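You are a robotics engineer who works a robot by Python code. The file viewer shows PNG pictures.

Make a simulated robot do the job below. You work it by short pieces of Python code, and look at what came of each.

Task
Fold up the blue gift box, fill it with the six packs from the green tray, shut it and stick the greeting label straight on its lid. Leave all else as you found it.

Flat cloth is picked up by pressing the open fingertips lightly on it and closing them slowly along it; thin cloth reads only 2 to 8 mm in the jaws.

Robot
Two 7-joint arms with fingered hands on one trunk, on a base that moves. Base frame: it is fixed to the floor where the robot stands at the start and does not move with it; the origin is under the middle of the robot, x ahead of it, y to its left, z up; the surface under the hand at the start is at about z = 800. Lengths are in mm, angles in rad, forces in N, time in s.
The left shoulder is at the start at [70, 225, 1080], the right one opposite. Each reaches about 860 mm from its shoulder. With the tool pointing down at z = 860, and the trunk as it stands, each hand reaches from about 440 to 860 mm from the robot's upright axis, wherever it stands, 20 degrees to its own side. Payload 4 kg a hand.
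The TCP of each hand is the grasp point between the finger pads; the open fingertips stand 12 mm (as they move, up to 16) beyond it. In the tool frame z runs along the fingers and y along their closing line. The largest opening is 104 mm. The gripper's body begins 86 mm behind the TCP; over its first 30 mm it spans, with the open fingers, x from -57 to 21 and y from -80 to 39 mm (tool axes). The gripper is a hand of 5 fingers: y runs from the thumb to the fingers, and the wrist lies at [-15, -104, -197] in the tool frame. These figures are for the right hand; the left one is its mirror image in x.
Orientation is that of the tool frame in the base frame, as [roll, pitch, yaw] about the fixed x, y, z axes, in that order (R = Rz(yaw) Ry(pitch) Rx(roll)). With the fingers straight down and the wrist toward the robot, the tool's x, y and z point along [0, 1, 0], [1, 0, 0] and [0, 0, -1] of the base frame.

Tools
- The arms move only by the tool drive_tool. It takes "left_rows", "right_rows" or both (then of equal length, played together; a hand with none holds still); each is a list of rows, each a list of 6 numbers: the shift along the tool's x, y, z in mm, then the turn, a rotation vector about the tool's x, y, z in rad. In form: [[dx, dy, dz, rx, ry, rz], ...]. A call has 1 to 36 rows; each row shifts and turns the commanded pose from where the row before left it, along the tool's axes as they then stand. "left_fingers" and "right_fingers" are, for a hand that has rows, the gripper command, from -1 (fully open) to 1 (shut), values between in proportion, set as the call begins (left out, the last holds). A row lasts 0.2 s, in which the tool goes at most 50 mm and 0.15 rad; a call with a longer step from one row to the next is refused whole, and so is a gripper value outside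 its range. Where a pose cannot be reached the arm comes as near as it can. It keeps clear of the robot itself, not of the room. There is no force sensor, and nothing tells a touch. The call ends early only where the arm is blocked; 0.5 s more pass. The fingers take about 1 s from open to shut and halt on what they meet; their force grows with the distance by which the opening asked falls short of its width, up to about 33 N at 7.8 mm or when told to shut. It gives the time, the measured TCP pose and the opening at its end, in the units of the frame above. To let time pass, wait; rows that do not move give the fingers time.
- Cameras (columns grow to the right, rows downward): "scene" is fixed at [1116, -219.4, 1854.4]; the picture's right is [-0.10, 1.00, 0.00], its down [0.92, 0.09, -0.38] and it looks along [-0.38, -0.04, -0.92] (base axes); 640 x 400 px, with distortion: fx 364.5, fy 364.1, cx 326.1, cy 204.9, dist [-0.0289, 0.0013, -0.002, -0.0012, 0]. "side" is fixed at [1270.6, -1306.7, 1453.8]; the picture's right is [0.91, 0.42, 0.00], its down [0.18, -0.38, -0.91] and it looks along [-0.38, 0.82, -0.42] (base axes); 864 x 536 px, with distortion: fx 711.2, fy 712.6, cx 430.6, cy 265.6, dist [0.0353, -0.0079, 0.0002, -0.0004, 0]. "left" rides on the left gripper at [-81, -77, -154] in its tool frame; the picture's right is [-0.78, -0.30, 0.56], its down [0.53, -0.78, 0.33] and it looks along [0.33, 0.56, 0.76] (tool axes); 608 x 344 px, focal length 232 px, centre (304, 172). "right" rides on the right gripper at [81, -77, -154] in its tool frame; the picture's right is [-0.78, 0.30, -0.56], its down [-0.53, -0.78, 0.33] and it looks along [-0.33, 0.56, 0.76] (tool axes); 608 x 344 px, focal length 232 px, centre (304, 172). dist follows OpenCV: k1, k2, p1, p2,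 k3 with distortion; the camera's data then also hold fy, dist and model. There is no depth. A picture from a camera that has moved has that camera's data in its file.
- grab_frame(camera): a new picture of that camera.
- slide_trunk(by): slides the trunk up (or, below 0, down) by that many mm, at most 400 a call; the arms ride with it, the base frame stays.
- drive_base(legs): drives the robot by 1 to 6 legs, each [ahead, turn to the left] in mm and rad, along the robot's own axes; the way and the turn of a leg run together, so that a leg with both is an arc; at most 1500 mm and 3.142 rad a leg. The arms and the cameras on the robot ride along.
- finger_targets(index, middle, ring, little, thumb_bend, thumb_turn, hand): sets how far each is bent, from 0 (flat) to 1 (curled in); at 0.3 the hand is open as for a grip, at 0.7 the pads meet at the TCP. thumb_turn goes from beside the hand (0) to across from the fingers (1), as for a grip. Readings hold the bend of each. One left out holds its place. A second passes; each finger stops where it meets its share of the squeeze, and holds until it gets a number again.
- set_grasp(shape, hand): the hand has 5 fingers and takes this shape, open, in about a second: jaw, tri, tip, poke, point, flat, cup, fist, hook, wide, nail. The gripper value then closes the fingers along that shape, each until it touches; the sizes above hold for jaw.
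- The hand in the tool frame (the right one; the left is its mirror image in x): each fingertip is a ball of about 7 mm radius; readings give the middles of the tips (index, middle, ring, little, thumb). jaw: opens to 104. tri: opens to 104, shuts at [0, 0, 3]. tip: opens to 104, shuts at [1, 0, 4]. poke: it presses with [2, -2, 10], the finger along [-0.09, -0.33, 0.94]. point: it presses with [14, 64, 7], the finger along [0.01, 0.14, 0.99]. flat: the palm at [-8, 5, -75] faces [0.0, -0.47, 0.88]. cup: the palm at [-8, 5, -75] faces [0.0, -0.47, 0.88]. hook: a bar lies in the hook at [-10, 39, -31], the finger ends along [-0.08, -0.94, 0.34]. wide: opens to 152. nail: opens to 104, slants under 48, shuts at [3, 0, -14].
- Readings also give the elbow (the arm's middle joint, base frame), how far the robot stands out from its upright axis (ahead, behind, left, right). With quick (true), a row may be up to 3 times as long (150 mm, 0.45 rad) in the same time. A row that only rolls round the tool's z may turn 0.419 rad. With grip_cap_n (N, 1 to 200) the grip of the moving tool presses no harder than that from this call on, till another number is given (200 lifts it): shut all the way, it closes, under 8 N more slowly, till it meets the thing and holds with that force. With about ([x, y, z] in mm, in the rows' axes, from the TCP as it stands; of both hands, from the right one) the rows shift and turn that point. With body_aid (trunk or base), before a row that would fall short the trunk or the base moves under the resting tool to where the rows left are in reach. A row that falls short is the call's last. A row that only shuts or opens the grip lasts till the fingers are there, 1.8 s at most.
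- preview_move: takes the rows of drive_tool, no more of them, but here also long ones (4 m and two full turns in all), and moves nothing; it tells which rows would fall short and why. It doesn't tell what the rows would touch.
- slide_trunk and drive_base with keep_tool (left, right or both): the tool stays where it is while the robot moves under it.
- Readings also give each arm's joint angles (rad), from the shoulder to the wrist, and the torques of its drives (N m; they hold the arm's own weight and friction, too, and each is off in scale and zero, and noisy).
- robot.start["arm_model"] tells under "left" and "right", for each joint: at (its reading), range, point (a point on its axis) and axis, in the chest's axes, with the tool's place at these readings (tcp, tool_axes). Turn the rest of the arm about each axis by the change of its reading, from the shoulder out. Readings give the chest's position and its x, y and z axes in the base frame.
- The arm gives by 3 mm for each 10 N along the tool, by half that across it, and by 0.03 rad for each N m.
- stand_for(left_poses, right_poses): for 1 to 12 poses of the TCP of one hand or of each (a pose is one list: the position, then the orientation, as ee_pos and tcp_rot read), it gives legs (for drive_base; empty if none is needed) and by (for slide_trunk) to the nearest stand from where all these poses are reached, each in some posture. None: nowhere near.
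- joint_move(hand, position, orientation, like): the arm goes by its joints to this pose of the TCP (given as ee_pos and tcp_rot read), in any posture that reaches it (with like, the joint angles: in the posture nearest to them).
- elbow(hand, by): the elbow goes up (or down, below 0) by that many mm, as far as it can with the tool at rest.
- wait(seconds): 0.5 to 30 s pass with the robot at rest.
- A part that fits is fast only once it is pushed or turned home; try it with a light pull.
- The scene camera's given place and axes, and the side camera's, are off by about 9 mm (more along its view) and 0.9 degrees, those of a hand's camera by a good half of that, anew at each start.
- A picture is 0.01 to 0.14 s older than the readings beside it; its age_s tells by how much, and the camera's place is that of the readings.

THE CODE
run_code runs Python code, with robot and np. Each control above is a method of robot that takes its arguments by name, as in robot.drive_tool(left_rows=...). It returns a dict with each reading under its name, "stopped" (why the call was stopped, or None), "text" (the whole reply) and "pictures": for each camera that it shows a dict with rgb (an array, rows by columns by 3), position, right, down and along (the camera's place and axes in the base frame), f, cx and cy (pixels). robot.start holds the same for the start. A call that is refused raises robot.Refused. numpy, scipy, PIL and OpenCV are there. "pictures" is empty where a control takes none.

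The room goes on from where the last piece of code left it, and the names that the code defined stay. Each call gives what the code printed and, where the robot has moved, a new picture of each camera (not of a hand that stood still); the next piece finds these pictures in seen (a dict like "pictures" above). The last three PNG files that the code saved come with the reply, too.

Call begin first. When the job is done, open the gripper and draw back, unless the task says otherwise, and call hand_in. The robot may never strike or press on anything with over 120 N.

Request:
begin()

```text
The code runs in /workdir/runs/start0.
t: 0.0
left_ee_pos: [594.2, 176.2, 1029.8]
left_tcp_rot: [3.141, 0.001, 1.57]
left_opening: 103.8
left_shape: jaw
left_bend: [0.3, 0.3, 0.3, 0.3, 0.3, 0.97]
left_fingertips: [[-5.4, 58.1, 2.5], [10.5, 58.9, 3.5], [28.3, 59.5, 0.3], [43.0, 57.6, -19.2], [-0.4, -59.3, 2.3]]
left_joint angles: [1.204, 0.393, -0.508, 1.73, 0.641, -2.011, 0.592]
left_joint torques: [17.22, 1.56, 4.23, 1.07, -0.39, 0.74, -0.21]
left_elbow: [363.2, 340.2, 980.8]
right_ee_pos: [546.2, -246.5, 1060.6]
right_tcp_rot: [3.141, 0.0, 1.57]
right_opening: 103.5
right_shape: jaw
right_bend: [0.3, 0.3, 0.3, 0.3, 0.3, 0.97]
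right_fingertips: [[5.6, 58.1, 3.1], [-10.8, 58.5, 4.0], [-28.2, 59.5, 0.3], [-44.3, 57.0, -18.8], [-0.9, -58.8, 1.9]]
right_joint angles: [1.276, 0.681, -0.527, 1.866, 0.949, -2.011, 0.663]
right_joint torques: [14.83, 1.85, 5.66, 1.65, -0.5, 0.38, -0.06]
right_elbow: [326.8, -425.1, 1021.3]
trunk travel left (down, up): [-575.0, 365.0]
robot x, y, heading: [-0.4, -2.7, 0.0]
stands out: [670.0, 270.0, 417.0, 505.0]
chest position: [-0.0, 0.1, 1080.4]
chest axes: [[1.0, 0.0, -0.0002], [0.0, 1.0, 0.0], [0.0002, 0.0, 1.0]]
at 0 s; pictures: scene, right, left, side
```

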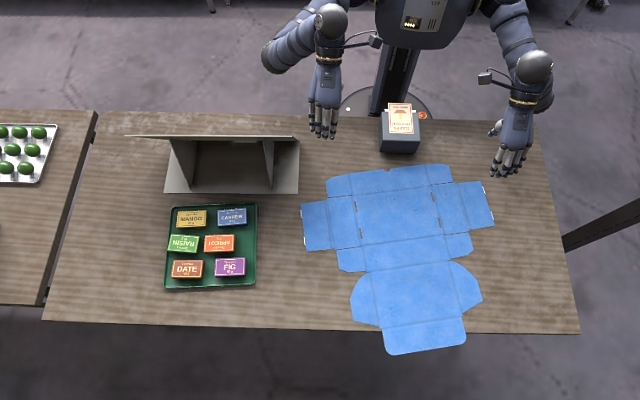

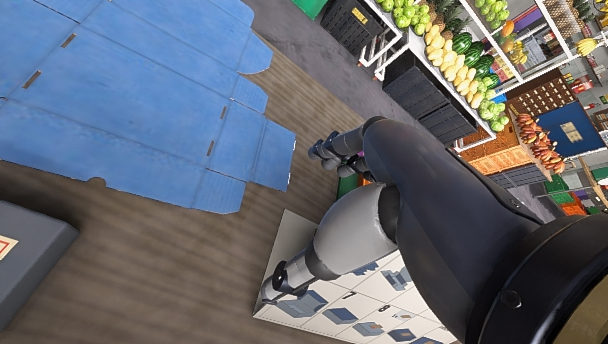

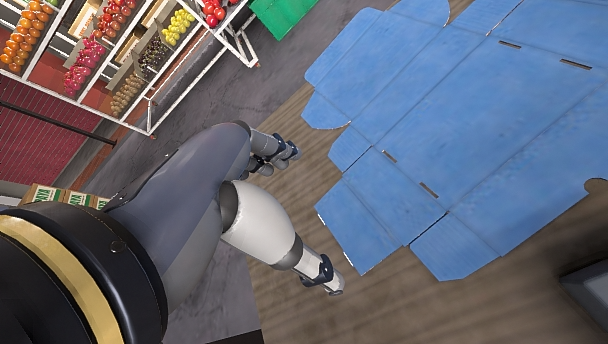

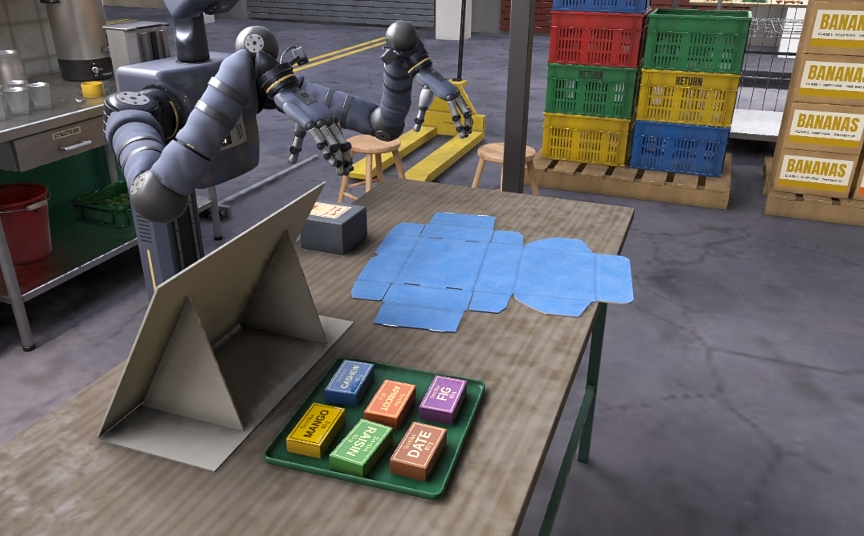

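```python
import cv2, json
from PIL import Image
S=robot.start
print(S.keys())
for k,v in S['pictures'].items():
    print(k,{a:(b if a!='rgb' else b.shape) for a,b in v.items()})
def save(name,img,crop=None,sc=3):
    if crop: 
        x0,y0,x1,y1=crop; img=img[y0:y1,x0:x1]
    img=cv2.resize(img,None,fx=sc,fy=sc,interpolation=cv2.INTER_CUBIC)
    Image.fromarray(img).save(name)
save('a.png',S['pictures']['scene']['rgb'],(280,90,520,370),4)
save('b.png',S['pictures']['side']['rgb'],(280,170,660,360),4)
print(json.dumps(S['arm_model'],default=str))
```

```text
dict_keys(['stopped', 'text', 't', 'left_ee_pos', 'left_tcp_rot', 'left_opening', 'left_shape', 'left_bend', 'left_fingertips', 'left_joint angles', 'left_joint torques', 'left_elbow', 'right_ee_pos', 'right_tcp_rot', 'right_opening', 'right_shape', 'right_bend', 'right_fingertips', 'right_joint angles', 'right_joint torques', 'right_elbow', 'trunk travel left (down, up)', 'robot x, y, heading', 'stands out', 'chest position', 'chest axes', 'pictures', 'arm_model'])
scene {'position': array([1116. , -219.4, 1854.4]), 'right': array([-0.095 ,  0.9955,  0.    ]), 'down': array([ 0.9207,  0.0878, -0.3804]), 'along': array([-0.3786, -0.0361, -0.9248]), 'f': 364.5, 'cx': 326.1, 'cy': 204.9, 'fy': 364.1, 'dist': array([-0.0289,  0.0013, -0.002 , -0.0012,  0.    ]), 'model': 'radial', 'age_s': 0.026, 'rgb': (400, 640, 3)}
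right {'position': array([ 469.4, -167.6, 1215.8]), 'right': array([ 0.2963, -0.7758,  0.5572]), 'down': array([-0.7767, -0.5352, -0.3322]), 'along': array([ 0.5559, -0.3344, -0.7611]), 'f': 232.1, 'cx': 304.0, 'cy': 172.0, 'age_s': 0.04, 'rgb': (344, 608, 3)}
left {'position': array([ 517.7,   96.4, 1184.4]), 'right': array([-0.296 , -0.7765, -0.5563]), 'down': array([-0.7772,  0.5344, -0.3322]), 'along': array([ 0.5553,  0.3341, -0.7617]), 'f': 232.1, 'cx': 304.0, 'cy': 172.0, 'age_s': 0.049, 'rgb': (344, 608, 3)}
side {'position': array([ 1270.6, -1306.7,  1453.8]), 'right': array([0.9077, 0.4196, 0.    ]), 'down': array([ 0.1762, -0.3811, -0.9076]), 'along': array([-0.3809,  0.8238, -0.4198]), 'f': 711.2, 'cx': 430.6, 'cy': 265.6, 'fy': 712.6, 'dist': array([ 0.0353, -0.0079,  0.0002, -0.0004,  0.    ]), 'model': 'radial', 'age_s': 0.018, 'rgb': (536, 864, 3)}
{"left": {"at": [1.2041, 0.39235, -0.50807, 1.72962, 0.64071, -2.0101, 0.59114], "range": [[-1.15192, 2.96706], [-0.40143, 2.56563], [-2.56563, 2.56563], [0.03491, 2.51327], [-2.86234, 2.86234], [-2.00713, 2.00713], [-3.00197, 3.00197]], "point": [[69.8, 155.0, 0.1], [69.8, 225.0, 0.1], [155.2, 262.9, -32.7], [364.2, 342.2, -94.2], [416.9, 298.3, -19.9], [489.5, 192.0, 147.1], [522.6, 192.0, 103.2]], "axis": [[0.0, -1.0, 0.0], [0.3584, 0.0, 0.9336], [-0.8627, -0.3823, 0.3312], [0.1374, -0.8073, -0.5739], [-0.3441, 0.5044, -0.7919], [-0.4451, -0.8303, -0.3354], [-0.6019, 0.0, 0.7986]], "slides": [false, false, false, false, false, false, false], "tcp": [593.9, 177.0, -50.2], "tool_axes": [[0.0, 1.0, 0.0], [1.0, 0.0, 0.0001], [0.0001, 0.0, -1.0]]}, "right": {"at": [1.27653, 0.68085, -0.52709, 1.86506, 0.94963, -2.0101, 0.66235], "range": [[-1.15192, 2.96706], [-0.40143, 2.56563], [-2.56563, 2.56563], [0.03491, 2.51327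], [-2.86234, 2.86234], [-2.00713, 2.00713], [-3.00197, 3.00197]], "point": [[69.8, -155.0, 0.1], [69.8, -225.0, 0.1], [143.4, -287.3, -22.2], [326.3, -424.9, -59.5], [374.9, -379.4, 16.7], [441.1, -262.1, 178.9], [474.2, -262.1, 135.0]], "axis": [[0.0, -1.0, 0.0], [-0.2898, 0.0, -0.9571], [0.7437, -0.6295, -0.2252], [-0.3749, -0.6716, 0.6391], [0.314, 0.5566, 0.7692], [0.4911, -0.7886, 0.3702], [0.6019, 0.0, -0.7986]], "slides": [false, false, false, false, false, false, false], "tcp": [545.5, -247.1, -18.4], "tool_axes": [[0.0001, 1.0, 0.0], [1.0, -0.0001, 0.0001], [0.0001, 0.0, -1.0]]}}
at 0 s; pictures: a.png, b.png
```

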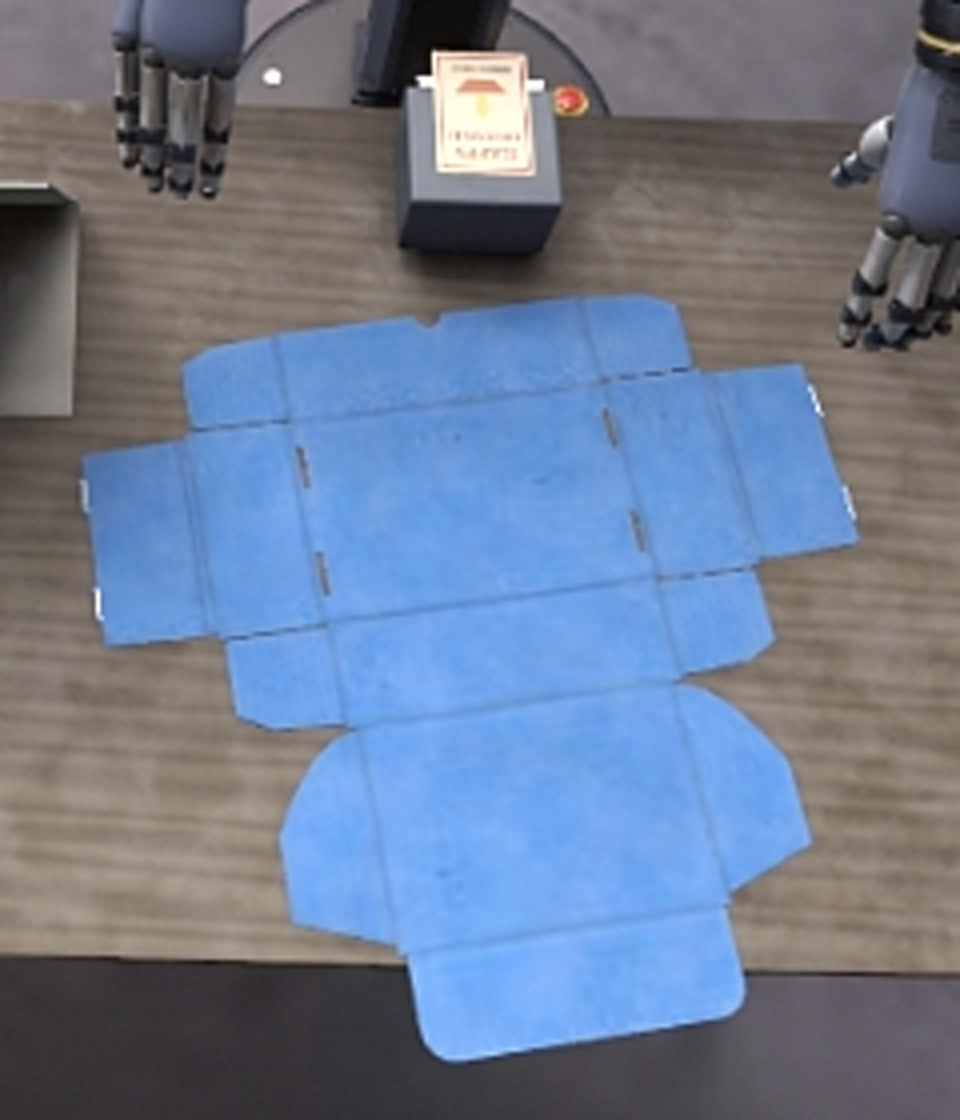

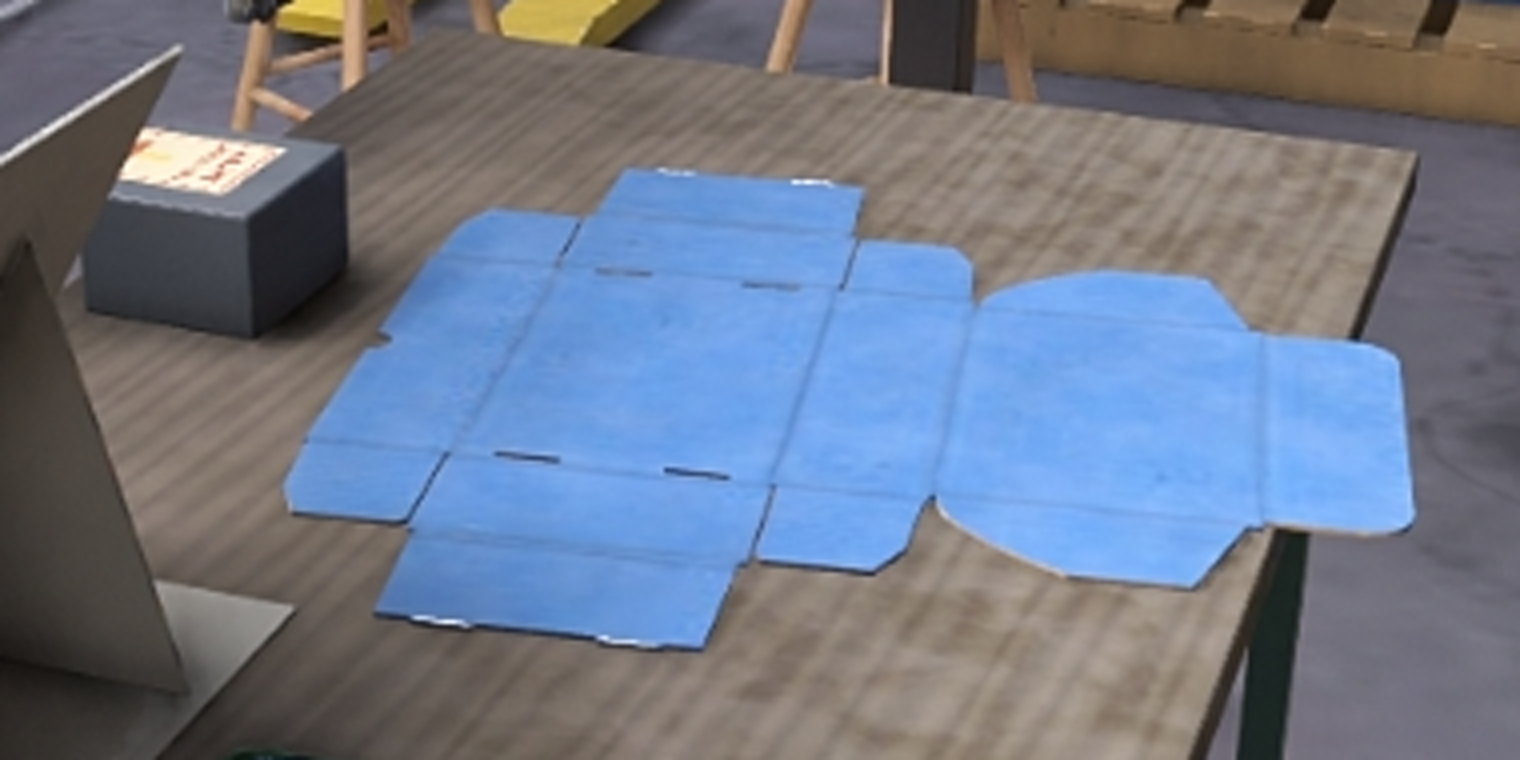

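```python
from scipy.spatial.transform import Rotation as Rot
np.set_printoptions(precision=1,suppress=True,linewidth=160)
def camK(c):
    return np.array([[c['f'],0,c['cx']],[0,c.get('fy',c['f']),c['cy']],[0,0,1.]])
def camR(c): return np.array([c['right'],c['down'],c['along']],float)
def ray(c,uv):
    d=np.array(c.get('dist',np.zeros(5)),float)
    p=cv2.undistortPoints(np.array(uv,float).reshape(-1,1,2),camK(c),d).reshape(-1,2)
    v=np.c_[p,np.ones(len(p))]@camR(c)
    return v/np.linalg.norm(v,axis=1,keepdims=True)
def onz(c,uv,z=800):
    v=ray(c,uv); o=np.array(c['position'],float)
    return o+v*((z-o[2])/v[:,2])[:,None]
def proj(c,P):
    P=np.array(P,float).reshape(-1,3)
    q=(P-np.array(c['position']))@camR(c).T
    d=np.array(c.get('dist',np.zeros(5)),float)
    uv,_=cv2.projectPoints(q,np.zeros(3),np.zeros(3),camK(c),d)
    return uv.reshape(-1,2)
def tri(obs):
    A=np.zeros((3,3));b=np.zeros(3)
    for c,uv in obs:
        v=ray(c,[uv])[0];M=np.eye(3)-np.outer(v,v);A+=M;b+=M@np.array(c['position'])
    p=np.linalg.solve(A,b)
    return p,[np.linalg.norm(proj(c,p)[0]-uv) for c,uv in obs]
sc0=S['pictures']['scene'];sd0=S['pictures']['side']
def A(x,y): return (280+(x+.5)/4-.5,90+(y+.5)/4-.5)
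def B(x,y): return (280+(x+.5)/4-.5,170+(y+.5)/4-.5)
pts={'baseFR':(A(292,422),B(447,455)),'baseFL':(A(603,381),B(562,265)),'baseBR':(A(328,624),B(774,485)),'baseBL':(A(657,578),B(838,290)),
'lidR':(A(352,726),B(935,495)),'lidL':(A(678,682),B(975,303)),'tuckR':(A(403,952),B(1263,526)),'tuckL':(A(726,905),B(1265,335)),
'sideRF':(A(82,457),B(374,613)),'sideRB':(A(106,645),B(703,650)),'sideLF':(A(803,365),B(626,169)),'sideLB':(A(858,541),B(864,187)),'block1':(A(410,203),B(247,217)),'block2':(A(562,204),B(345,147))}
for k,(a,b) in pts.items():
    print(k,onz(sc0,[a],801)[0],onz(sd0,[b],801)[0],tri([(sc0,a),(sd0,b)]))
print('board top', tri([(sc0,(293,136)),(sd0,(324,182))]), tri([(sc0,(124,135)),(sd0,(160,287))]))
print(onz(sc0,[(164,192),(298,193),(299,141),(43,320),(580,334),(540,120),(97,112)]))
```

```text
baseFR [ 643.5 -180.2  801. ] [ 641.2 -139.4  801. ] (array([ 658.7, -180.1,  824.8]), [np.float64(1.4125588354109688), np.float64(2.21981469575703)])
baseFL [584.   65.9 801. ] [584.2 117.9 801. ] (array([605.7,  59.1, 829.7]), [np.float64(2.160081262273713), np.float64(2.971442766049435)])
baseBR [ 806.  -142.2  801. ] [ 807.9 -100.2  801. ] (array([ 818.6, -142.8,  824.9]), [np.float64(1.9189386381829907), np.float64(2.874008721155954)])
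baseBL [746.7 104.9 801. ] [748.2 151.4 801. ] (array([761.4,  98.1, 825.8]), [np.float64(1.992093434825529), np.float64(2.6293190516796137)])
lidR [ 881.3 -120.2  801. ] [885.6 -76.5 801. ] (array([ 893.1, -121.3,  825.4]), [np.float64(2.3042865362133655), np.float64(3.3634207734887673)])
lidL [826.4 118.5 801. ] [827.4 166.6 801. ] (array([838.7, 111.2, 826.1]), [np.float64(1.87658003996971), np.float64(2.4254505801039525)])
tuckR [1035.6  -76.5  801. ] [1042.9  -40.4  801. ] (array([1043.3,  -78.3,  820.4]), [np.float64(2.4853665204511888), np.float64(3.450534082201653)])
tuckL [984.  147.9 801. ] [990.7 191.4 801. ] (array([993.4, 141.1, 822.9]), [np.float64(2.579172321096805), np.float64(3.1731294651184956)])
sideRF [ 689.  -341.7  801. ] [ 687.6 -300.7  801. ] (array([ 704. , -337.4,  825.9]), [np.float64(1.5566137927808392), np.float64(2.679697547020299)])
sideRB [ 837.7 -305.6  801. ] [ 839.9 -267.8  801. ] (array([ 848.9, -302.5,  823.4]), [np.float64(1.8263291040191854), np.float64(3.021725054927186)])
sideLF [554.2 228.2 801. ] [551.4 283.2 801. ] (array([575.8, 216.4, 829.9]), [np.float64(1.829150166591589), np.float64(2.3515884015973456)])
sideLB [702.4 261.1 801. ] [703.8 317.4 801. ] (array([720.8, 248.5, 829.9]), [np.float64(2.312697058693401), np.float64(2.8426632734361332)])
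block1 [432.2 -94.6 801. ] [371.6 105.9 801. ] (array([ 501.6, -105.3,  900.2]), [np.float64(1.4523623576567302), np.float64(2.1500465480105504)])
block2 [420.7  33.6 801. ] [364.4 242.4 801. ] (array([493.8,  10.7, 900.9]), [np.float64(2.050573457790157), np.float64(2.830721458865673)])
board top (array([ 627.3, -347.5, 1082.2]), [np.float64(1.4781394257967855), np.float64(2.2582370507529137)]) (array([ 668.1, -764.6, 1085.6]), [np.float64(2.484359115132073), np.float64(5.326310870995522)])
[[  689.6  -779.    800. ]
 [  652.2  -353.1   800. ]
 [  460.9  -373.6   800. ]
 [ 1110.9 -1019.8   800. ]
 [ 1005.3   479.8   800. ]
 [  293.5   456.    800. ]
 [  408.6 -1099.8   800. ]]
at 0 s; pictures: none, as the robot has not moved
```

```python
def RR(rpy): return Rot.from_euler('xyz',rpy).as_matrix()
def rpy(R): return Rot.from_matrix(R).as_euler('xyz')
LAST=dict(S); CMD={}
def meas(h): return np.array(LAST[h+'_ee_pos'],float),RR(LAST[h+'_tcp_rot'])
def sync(h=None):
    for k in ([h] if h else ['left','right']): CMD[k]=meas(k)
sync()
def upd(r):
    for k,v in r.items():
        if k!='pictures': LAST[k]=v
    if r.get('stopped'): print('STOPPED:',r['stopped'])
    return r
def mkrows(p0,R0,wps,step=40,rstep=0.12,n=None):
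    rows=[];p,R=p0,R0
    for (p1,R1) in wps:
        p1=np.array(p1,float)
        rv=Rot.from_matrix(R.T@R1).as_rotvec()
        k=n or max(1,int(np.ceil(max(np.linalg.norm(p1-p)/step,np.linalg.norm(rv)/rstep))))
        dp=(p1-p)/k; dR=Rot.from_rotvec(rv/k).as_matrix()
        for i in range(k):
            rows.append([float(x) for x in list(R.T@dp)+list(rv/k)])
            R=R@dR
        p=p1;R=R1
    return rows
def prev(h,wps):
    rows=mkrows(*CMD[h],wps,step=120,rstep=0.35)
    r=robot.preview_move(**{h+'_rows':rows}); print(r['text']); return r
CAMP={'right':np.array([81,-77,-154.]),'left':np.array([-81,-77,-154.])}
CAMR={}
for h in ['left','right']:
    c=S['pictures'][h];p,R=meas(h)
    CAMR[h]=camR(c)@R
    print(h,R.T@(c['position']-p),np.round(CAMR[h],3).tolist())
def lookpose(h,cam,target,up=(0,0,1)):
    a=np.array(target,float)-cam;a/=np.linalg.norm(a)
    r=np.cross(a,up);r/=np.linalg.norm(r);d=np.cross(a,r)
    Rc=np.array([r,d,a]); R=Rc.T@CAMR[h]
    U,_,V=np.linalg.svd(R);R=U@V
    return np.array(cam)-R@CAMP[h],R
p,R=lookpose('right',np.array([290,-540,1130.]),(565,-620,900))
print(p,R.round(2).tolist(),rpy(R).round(2).tolist(),'wrist',p+R@np.array([-15,-104,-197]))
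prev('right',[(p,R)])
```

```text
left [ -80.   -76.3 -154.6] [[-0.776, -0.296, 0.557], [0.534, -0.778, 0.331], [0.335, 0.555, 0.762]]
right [  78.8  -76.8 -155.2] [[-0.776, 0.297, -0.557], [-0.536, -0.776, 0.332], [-0.334, 0.556, 0.761]]
[ 409.2 -574.6  985.8] [[0.29, 0.8, 0.53], [0.72, -0.54, 0.43], [0.63, 0.26, -0.74]] [2.8, -0.68, 1.19] wrist [ 218.1 -613.2 1094.5]
every row is in reach
right fingertips at the last pose, as now bent (base frame): [[459.0, -601.0, 1003.0], [455.0, -614.0, 992.0], [448.0, -628.0, 984.0], [432.0, -646.0, 988.0], [363.0, -543.0, 970.0]]
at 0 s; pictures: scene, side
```

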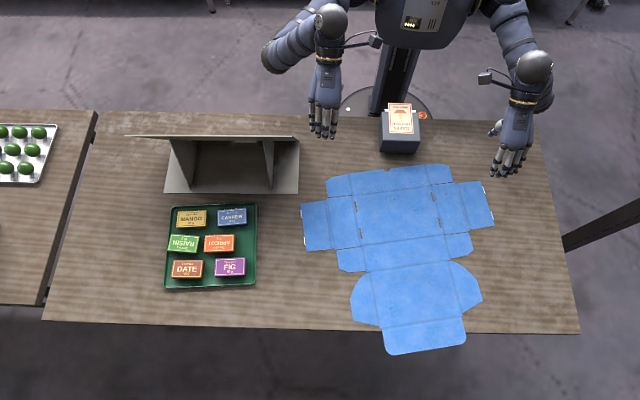

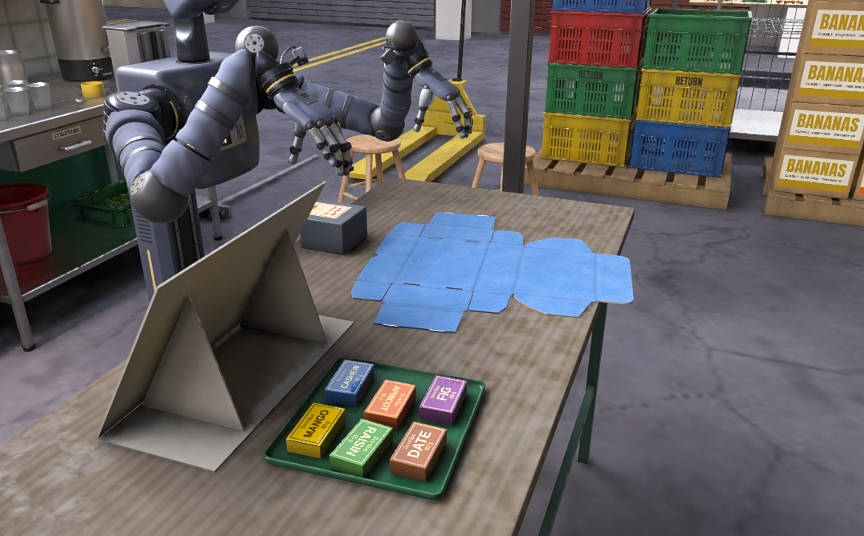

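```python
def status(hs=('left','right')):
    for h in hs:
        p,R=meas(h);pc,Rc=CMD[h]
        print(h,'pos',p,'err',p-pc,'rot err',np.round(Rot.from_matrix(R@Rc.T).as_rotvec(),3).tolist(),'open',LAST[h+'_opening'],'j',LAST[h+'_joint angles'],'elb',LAST[h+'_elbow'])
def go(h,wps,fingers=None,step=40,rstep=0.12,n=None,quiet=False,**kw):
    rows=mkrows(*CMD[h],wps,step,rstep,n)
    r=None
    for i in range(0,len(rows),36):
        a={h+'_rows':rows[i:i+36]}
        if fingers is not None: a[h+'_fingers']=fingers
        r=upd(robot.drive_tool(**a,**kw))
        if r.get('stopped'):
            sync(h);break
    else:
        CMD[h]=(np.array(wps[-1][0],float),wps[-1][1])
    if not quiet: status([h])
    return r
p0,R0=CMD['right']
w1=(np.array([450,-330,1060.]),R0)
p,R=lookpose('right',np.array([280,-540,1150.]),(565,-620,900))
prev('right',[w1,(p,R)])
r=go('right',[w1,(p,R)])
print(r['text'])
save('a.png',r['pictures']['right']['rgb'],None,3)
```

```text
every row is in reach
right fingertips at the last pose, as now bent (base frame): [[446.0, -599.0, 1019.0], [442.0, -611.0, 1008.0], [435.0, -625.0, 1000.0], [420.0, -643.0, 1004.0], [349.0, -541.0, 988.0]]
right pos [ 396.  -572.6 1005.1] err [-0.1 -0.1  2.3] rot err [-0.004, -0.001, 0.001] open 103.8 j [1.428, 2.131, -1.395, 1.862, 2.15, -0.572, 0.218] elb [-84.2, -515.6, 1107.2]
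t: 3.0
left_ee_pos: [594.5, 176.4, 1029.5]
left_tcp_rot: [3.141, 0.001, 1.57]
left_opening: 103.8
left_shape: jaw
left_bend: [0.3, 0.3, 0.3, 0.3, 0.3, 0.97]
left_fingertips: [[-5.4, 58.1, 2.5], [10.5, 58.9, 3.5], [28.3, 59.5, 0.3], [43.0, 57.6, -19.2], [-0.4, -59.3, 2.3]]
left_joint angles: [1.204, 0.393, -0.508, 1.728, 0.641, -2.011, 0.59]
left_joint torques: [17.39, 1.72, 4.01, 1.02, -0.38, 0.74, -0.19]
left_elbow: [362.1, 341.2, 984.9]
right_ee_pos: [396.0, -572.6, 1005.1]
right_tcp_rot: [2.833, -0.672, 1.184]
right_opening: 103.8
right_shape: jaw
right_bend: [0.3, 0.3, 0.3, 0.3, 0.3, 0.97]
right_fingertips: [[5.6, 58.1, 3.1], [-10.8, 58.5, 4.0], [-28.2, 59.5, 0.3], [-44.3, 57.0, -18.8], [-0.9, -58.8, 1.9]]
right_joint angles: [1.428, 2.131, -1.395, 1.862, 2.15, -0.572, 0.218]
right_joint torques: [-0.67, 2.13, 9.14, 0.29, 0.07, 0.74, -0.02]
right_elbow: [-84.2, -515.6, 1107.2]
right joints allow a turn about the tool's z of: [3.142, -2.269]
trunk travel left (down, up): [-575.0, 365.0]
robot x, y, heading: [-0.4, -2.7, 0.0]
stands out: [671.0, 270.0, 418.0, 668.0]
chest position: [0.1, 0.4, 1080.1]
chest axes: [[1.0, 0.0, -0.0003], [0.0, 1.0, -0.0003], [0.0003, 0.0003, 1.0]]
Traceback (most recent call last):
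  File "code4", line 25, in <module>
    save('a.png',r['pictures']['right']['rgb'],None,3)
                 ~~~~~~~~~~~~~^^^^^^^^^
KeyError: 'right'
at 3 s; pictures: scene, right, side
```

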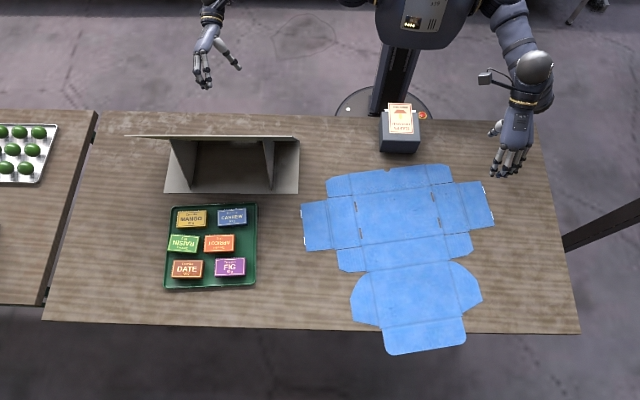

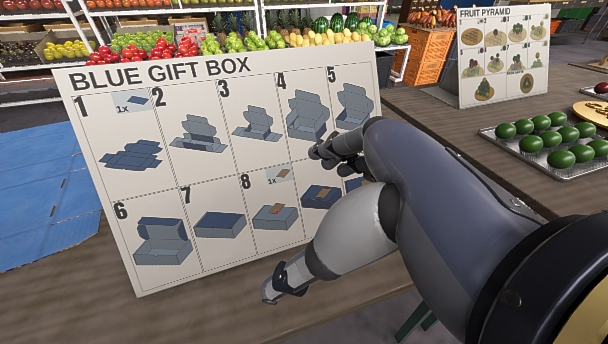

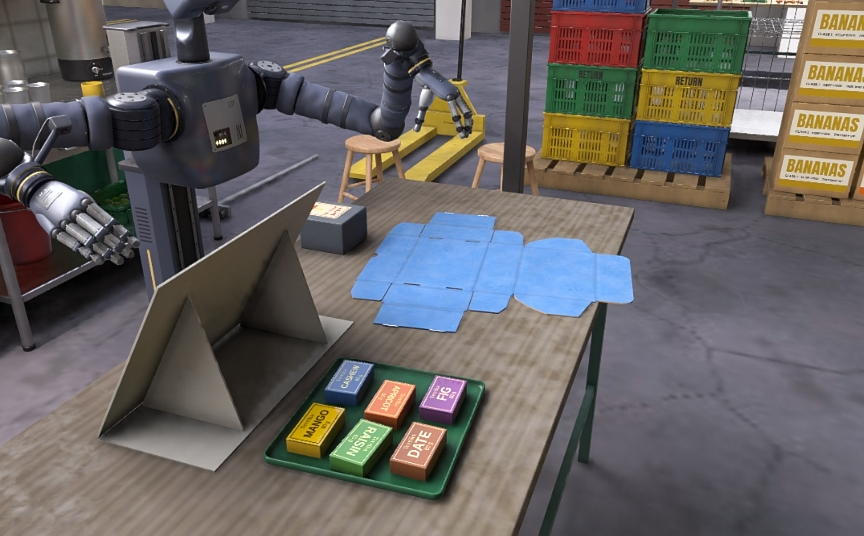

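```python
print(r['pictures'].keys(), seen.keys())
save('a.png',seen['right']['rgb'],(50,30,400,300),4)
def grab(c):
    r=robot.grab_frame(camera=c)
    return r['pictures'][c]
p,R=lookpose('right',np.array([330,-690,1120.]),(565,-800,900))
print(p,p+R@np.array([0,60,10]))
prev('right',[(p,R)])
r=go('right',[(p,R)])
c=grab('right');save('b.png',c['rgb'],(0,0,400,344),4)
```

```text
dict_keys([]) dict_keys(['scene', 'right', 'left', 'side'])
[ 439.  -740.9  972.5] [ 487.4 -777.1  979.1]
every row is in reach
right fingertips at the last pose, as now bent (base frame): [[484.0, -775.0, 988.0], [479.0, -786.0, 977.0], [470.0, -799.0, 970.0], [451.0, -814.0, 974.0], [398.0, -702.0, 958.0]]
right pos [ 438.3 -742.7  971.4] err [-0.7 -1.8 -1.1] rot err [0.0, 0.002, 0.006] open 103.8 j [1.559, 1.813, -1.541, 1.168, 2.318, -0.696, -0.096] elb [11.9, -551.7, 1080.4]
at 4 s; pictures: scene, right, side, a.png, b.png
```

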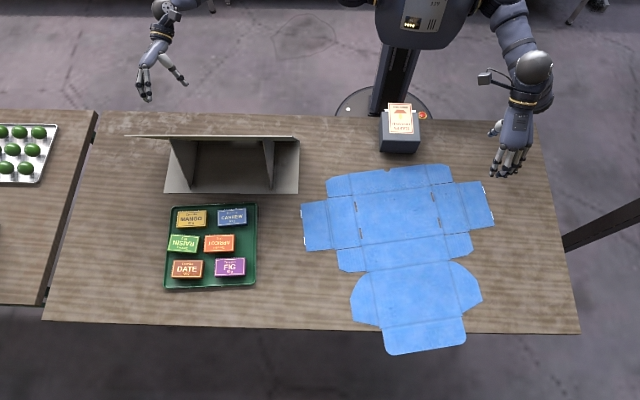

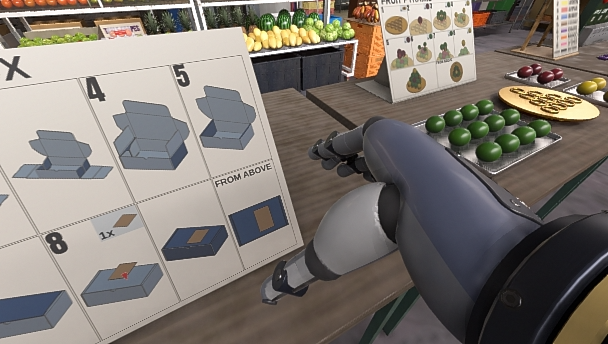

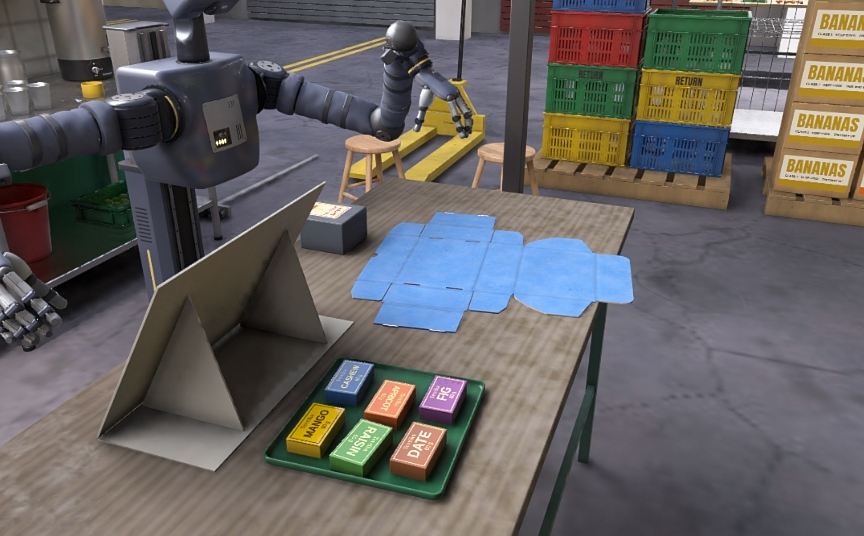

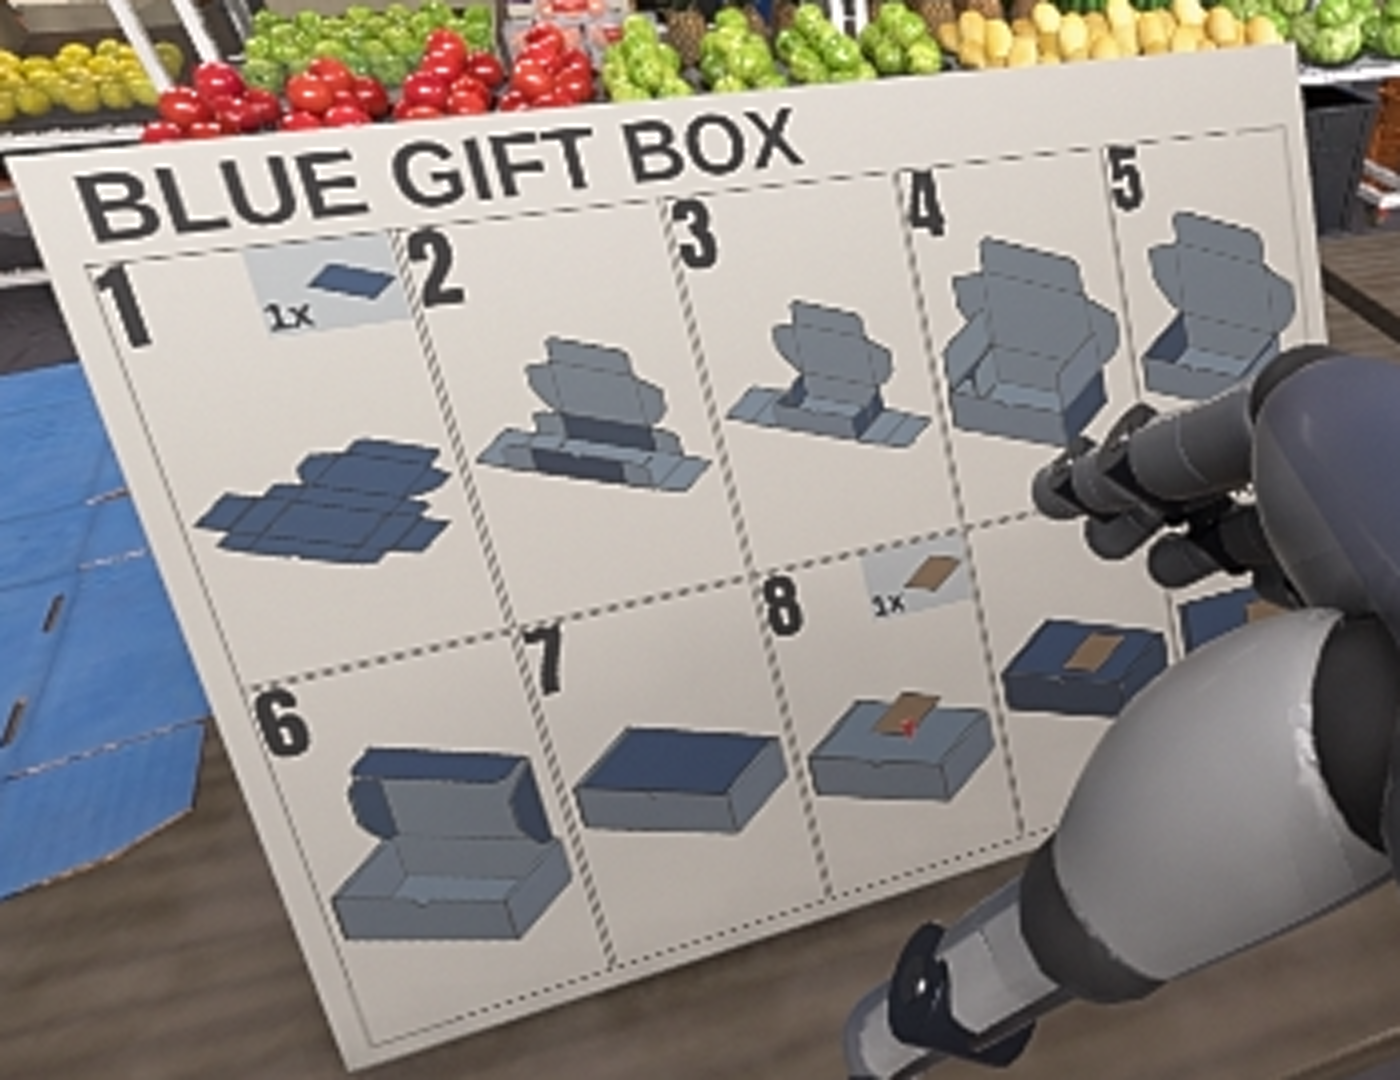

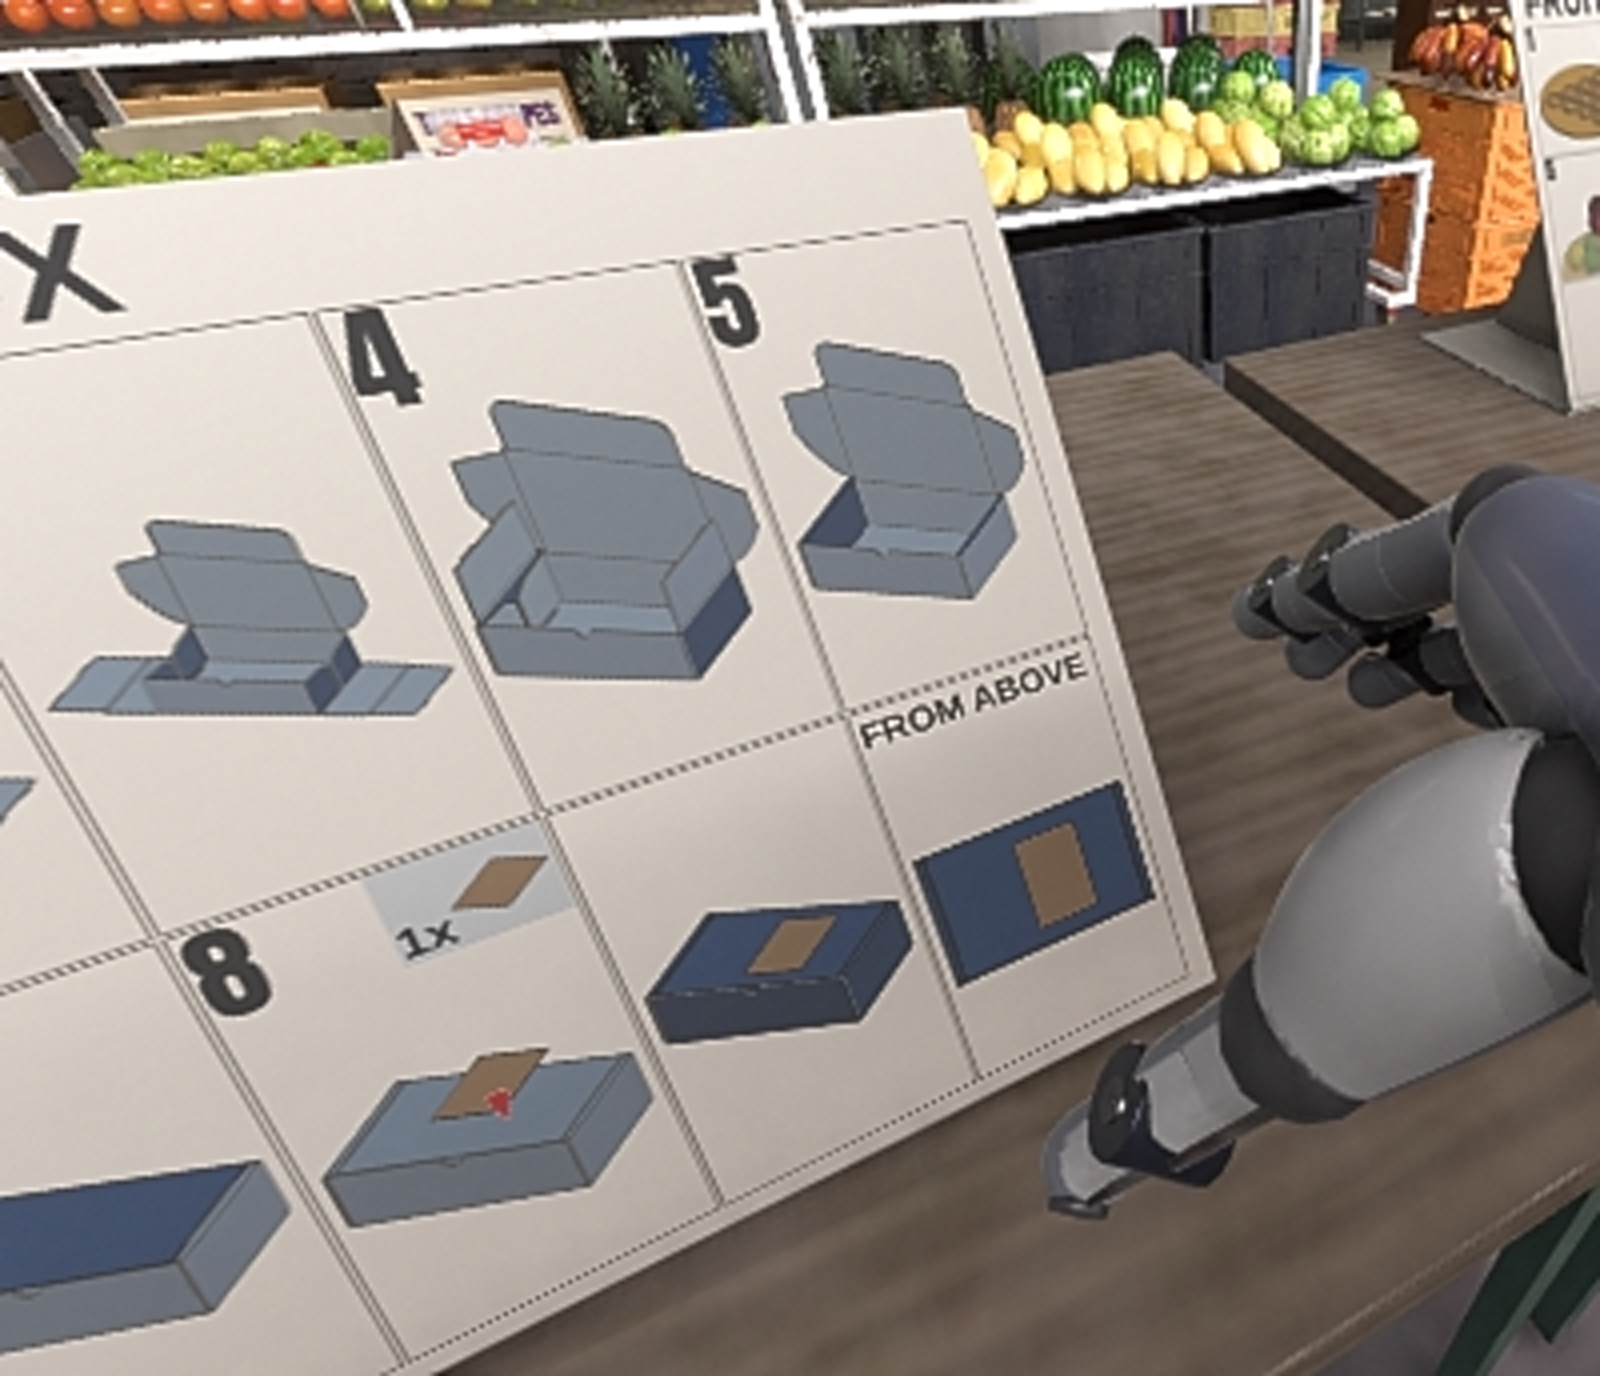

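```python
RD=RR([np.pi,0,np.pi/2])
def Rz(a): return Rot.from_euler('z',a).as_matrix()
def Ry(a): return Rot.from_euler('y',a).as_matrix()
def Rx(a): return Rot.from_euler('x',a).as_matrix()
D=np.pi/180
p1,R1=lookpose('right',np.array([280,-540,1150.]),(565,-620,900))
go('right',[(p1,R1),(np.array([450,-330,1060.]),RD),(np.array([546,-246,1060.]),RD)])
VIEWS=[]
def snap(h):
    r=robot.grab_frame(camera=h); upd(r)
    c=dict(r['pictures'][h]); c['h']=h; c['tcp']=meas(h)
    VIEWS.append(c); return c
r=robot.grab_frame(camera='right');print(r.keys())
cands={'right':[((650,-230,950),RD),((760,-200,930),RD),((700,-200,960),Rz(30*D)@RD),((650,-120,980),Rz(50*D)@Ry(-10*D)@RD),((720,-250,950),Ry(-20*D)@Rx(-20*D)@RD),((700,-200,900),Rz(-10*D)@RD)]}
for p,R in cands['right']:
    prev('right',[(np.array(p,float),R)])
```

```text
right pos [ 545.8 -246.8 1061. ] err [-0.2 -0.8  1. ] rot err [-0.0, 0.002, 0.001] open 103.8 j [1.452, 0.841, -0.822, 1.866, 1.136, -1.817, 0.78] elb [299.1, -461.2, 1066.6]
dict_keys(['stopped', 'text', 'taken', 'pictures'])
every row is in reach
right fingertips at the last pose, as now bent (base frame): [[708.0, -225.0, 948.0], [709.0, -242.0, 947.0], [709.0, -259.0, 951.0], [707.0, -274.0, 970.0], [591.0, -231.0, 949.0]]
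every row is in reach
right fingertips at the last pose, as now bent (base frame): [[817.0, -195.0, 928.0], [818.0, -212.0, 927.0], [818.0, -229.0, 931.0], [816.0, -244.0, 950.0], [700.0, -201.0, 929.0]]
every row is in reach
right fingertips at the last pose, as now bent (base frame): [[747.0, -166.0, 958.0], [756.0, -181.0, 957.0], [765.0, -195.0, 961.0], [770.0, -209.0, 980.0], [648.0, -230.0, 959.0]]
every row is in reach
right fingertips at the last pose, as now bent (base frame): [[682.0, -73.0, 988.0], [696.0, -83.0, 987.0], [708.0, -94.0, 991.0], [716.0, -108.0, 1009.0], [612.0, -165.0, 969.0]]
every row is in reach
right fingertips at the last pose, as now bent (base frame): [[776.0, -246.0, 966.0], [775.0, -262.0, 971.0], [772.0, -277.0, 980.0], [762.0, -285.0, 1001.0], [665.0, -251.0, 929.0]]
every row is in reach
right fingertips at the last pose, as now bent (base frame): [[758.0, -205.0, 898.0], [756.0, -222.0, 897.0], [753.0, -238.0, 901.0], [748.0, -253.0, 920.0], [641.0, -190.0, 899.0]]
at 8 s; pictures: scene, right, side
```

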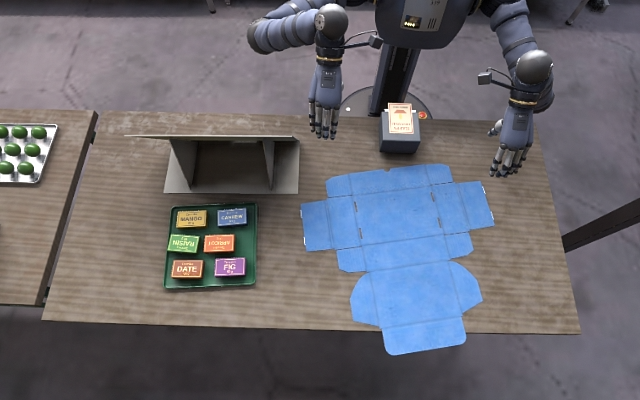

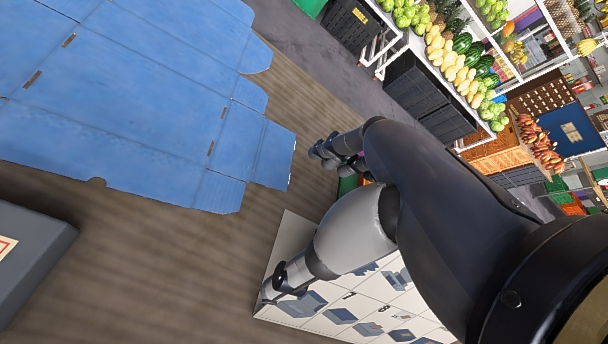

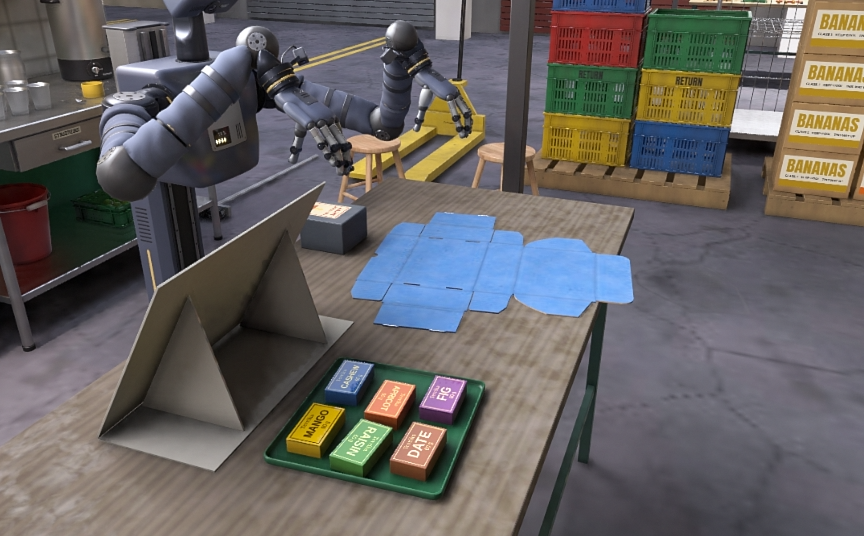

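```python
def snap(h):
    r=robot.grab_frame(camera=h)
    c=dict(r['pictures'][h]); c['h']=h; c['tcp']=meas(h)
    VIEWS.append(c); return c
snap('right');snap('left')
go('left',[(np.array([560,300,1030.]),RD)])
seq=[((650,-170,970),RD),((760,-150,930),RD),((720,-140,970),Rz(30*D)@RD),((680,-60,990),Rz(45*D)@Ry(10*D)@RD),((720,-100,1000),Rx(20*D)@RD),((660,-120,930),Rz(10*D)@Ry(-15*D)@RD)]
for p,R in seq:
    go('right',[(np.array(p,float),R)]); snap('right')
go('right',[(np.array([520,-246,1060.]),RD)])
seq=[((620,200,970),RD),((740,200,930),RD),((720,200,970),Rz(-30*D)@RD),((680,100,990),Rz(-45*D)@Ry(10*D)@RD),((720,120,1000),Rx(-20*D)@RD),((640,140,930),Rz(-10*D)@Ry(-15*D)@RD)]
for p,R in seq:
    go('left',[(np.array(p,float),R)]); snap('left')
go('left',[(np.array([560,300,1030.]),RD)])
def mosaic(ims,nc):
    while len(ims)%nc: ims=ims+[np.zeros_like(ims[0])]
    return np.vstack([np.hstack(ims[i:i+nc]) for i in range(0,len(ims),nc)])
Image.fromarray(mosaic([v['rgb'] for v in VIEWS[2:]],3)).save('a.png')
```

```text
left pos [ 560.2  301.8 1030.6] err [0.2 1.8 0.6] rot err [-0.002, -0.003, -0.003] open 103.8 j [1.23, 0.874, -0.595, 1.826, 1.04, -1.803, 0.59] elb [282.2, 470.2, 1016.3]
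right pos [ 650.4 -171.5  971. ] err [ 0.4 -1.5  1. ] rot err [-0.002, 0.004, 0.001] open 103.8 j [1.358, 0.569, -0.983, 1.552, 0.881, -1.585, 0.761] elb [351.2, -389.3, 1035.3]
right pos [ 759.5 -153.2  930.8] err [-0.5 -3.2  0.8] rot err [-0.0, 0.004, 0.001] open 103.9 j [1.414, 0.284, -1.016, 0.925, 0.81, -1.311, 0.52] elb [388.8, -297.7, 1043.1]
right pos [ 719.5 -140.7  970.3] err [-0.5 -0.7  0.3] rot err [-0.004, -0.007, 0.001] open 103.9 j [1.415, 0.389, -0.929, 1.063, 1.122, -1.34, 0.005] elb [377.2, -338.1, 1050.4]
right pos [678.1 -59.6 991. ] err [-1.9  0.4  1. ] rot err [-0.006, 0.001, 0.004] open 103.9 j [1.525, 0.178, -0.96, 0.899, 1.208, -1.539, -0.164] elb [396.5, -265.8, 1083.6]
right pos [ 719.1 -100.4 1001.8] err [-0.9 -0.4  1.8] rot err [-0.003, -0.001, -0.002] open 103.9 j [1.388, 0.368, -0.867, 1.173, 0.981, -1.356, 0.726] elb [379.1, -329.2, 1041.1]
right pos [ 659.8 -120.1  930.5] err [-0.2 -0.1  0.5] rot err [0.0, -0.002, -0.001] open 103.9 j [1.196, 0.588, -1.005, 1.723, 0.654, -1.293, 0.785] elb [335.9, -393.2, 986.0]
right pos [ 520.6 -245.  1060.7] err [0.6 1.  0.7] rot err [0.0, 0.002, -0.007] open 103.9 j [1.466, 0.899, -0.834, 1.965, 1.192, -1.827, 0.85] elb [287.5, -473.1, 1075.2]
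left pos [619.5 201.7 969.5] err [-0.5  1.7 -0.5] rot err [-0.001, -0.001, -0.001] open 103.8 j [1.206, 0.613, -0.77, 1.7, 0.813, -1.705, 0.7] elb [335.8, 403.5, 996.8]
left pos [739.6 200.1 930. ] err [-0.4  0.1  0. ] rot err [0.001, 0.004, -0.001] open 103.8 j [1.302, 0.389, -0.826, 1.096, 0.724, -1.408, 0.452] elb [375.1, 335.4, 1013.6]
left pos [718.7 200.9 969.6] err [-1.3  0.9 -0.4] rot err [-0.001, -0.001, -0.004] open 103.8 j [1.346, 0.433, -0.728, 1.051, 1.054, -1.428, -0.14] elb [368.7, 350.8, 1029.6]
left pos [677.9  98.6 990.5] err [-2.1 -1.4  0.5] rot err [0.004, -0.001, -0.001] open 103.8 j [1.48, 0.232, -0.833, 0.948, 1.136, -1.614, -0.218] elb [391.6, 284.9, 1062.8]
left pos [720.8 121.3 999.7] err [ 0.8  1.3 -0.3] rot err [-0.004, -0.002, 0.007] open 103.8 j [1.328, 0.347, -0.7, 1.176, 0.892, -1.435, 0.646] elb [380.0, 325.4, 1021.1]
left pos [640.  141.6 929. ] err [ 0.   1.6 -1. ] rot err [0.002, -0.003, -0.0] open 103.8 j [1.058, 0.609, -0.841, 1.822, 0.613, -1.365, 0.705] elb [320.3, 402.9, 957.2]
left pos [ 560.3  299.8 1029.7] err [ 0.3 -0.2 -0.3] rot err [0.003, -0.001, 0.002] open 103.8 j [1.253, 0.895, -0.639, 1.833, 1.059, -1.78, 0.611] elb [281.7, 478.0, 1025.8]
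at 30 s; pictures: scene, right, left, side, a.png
```

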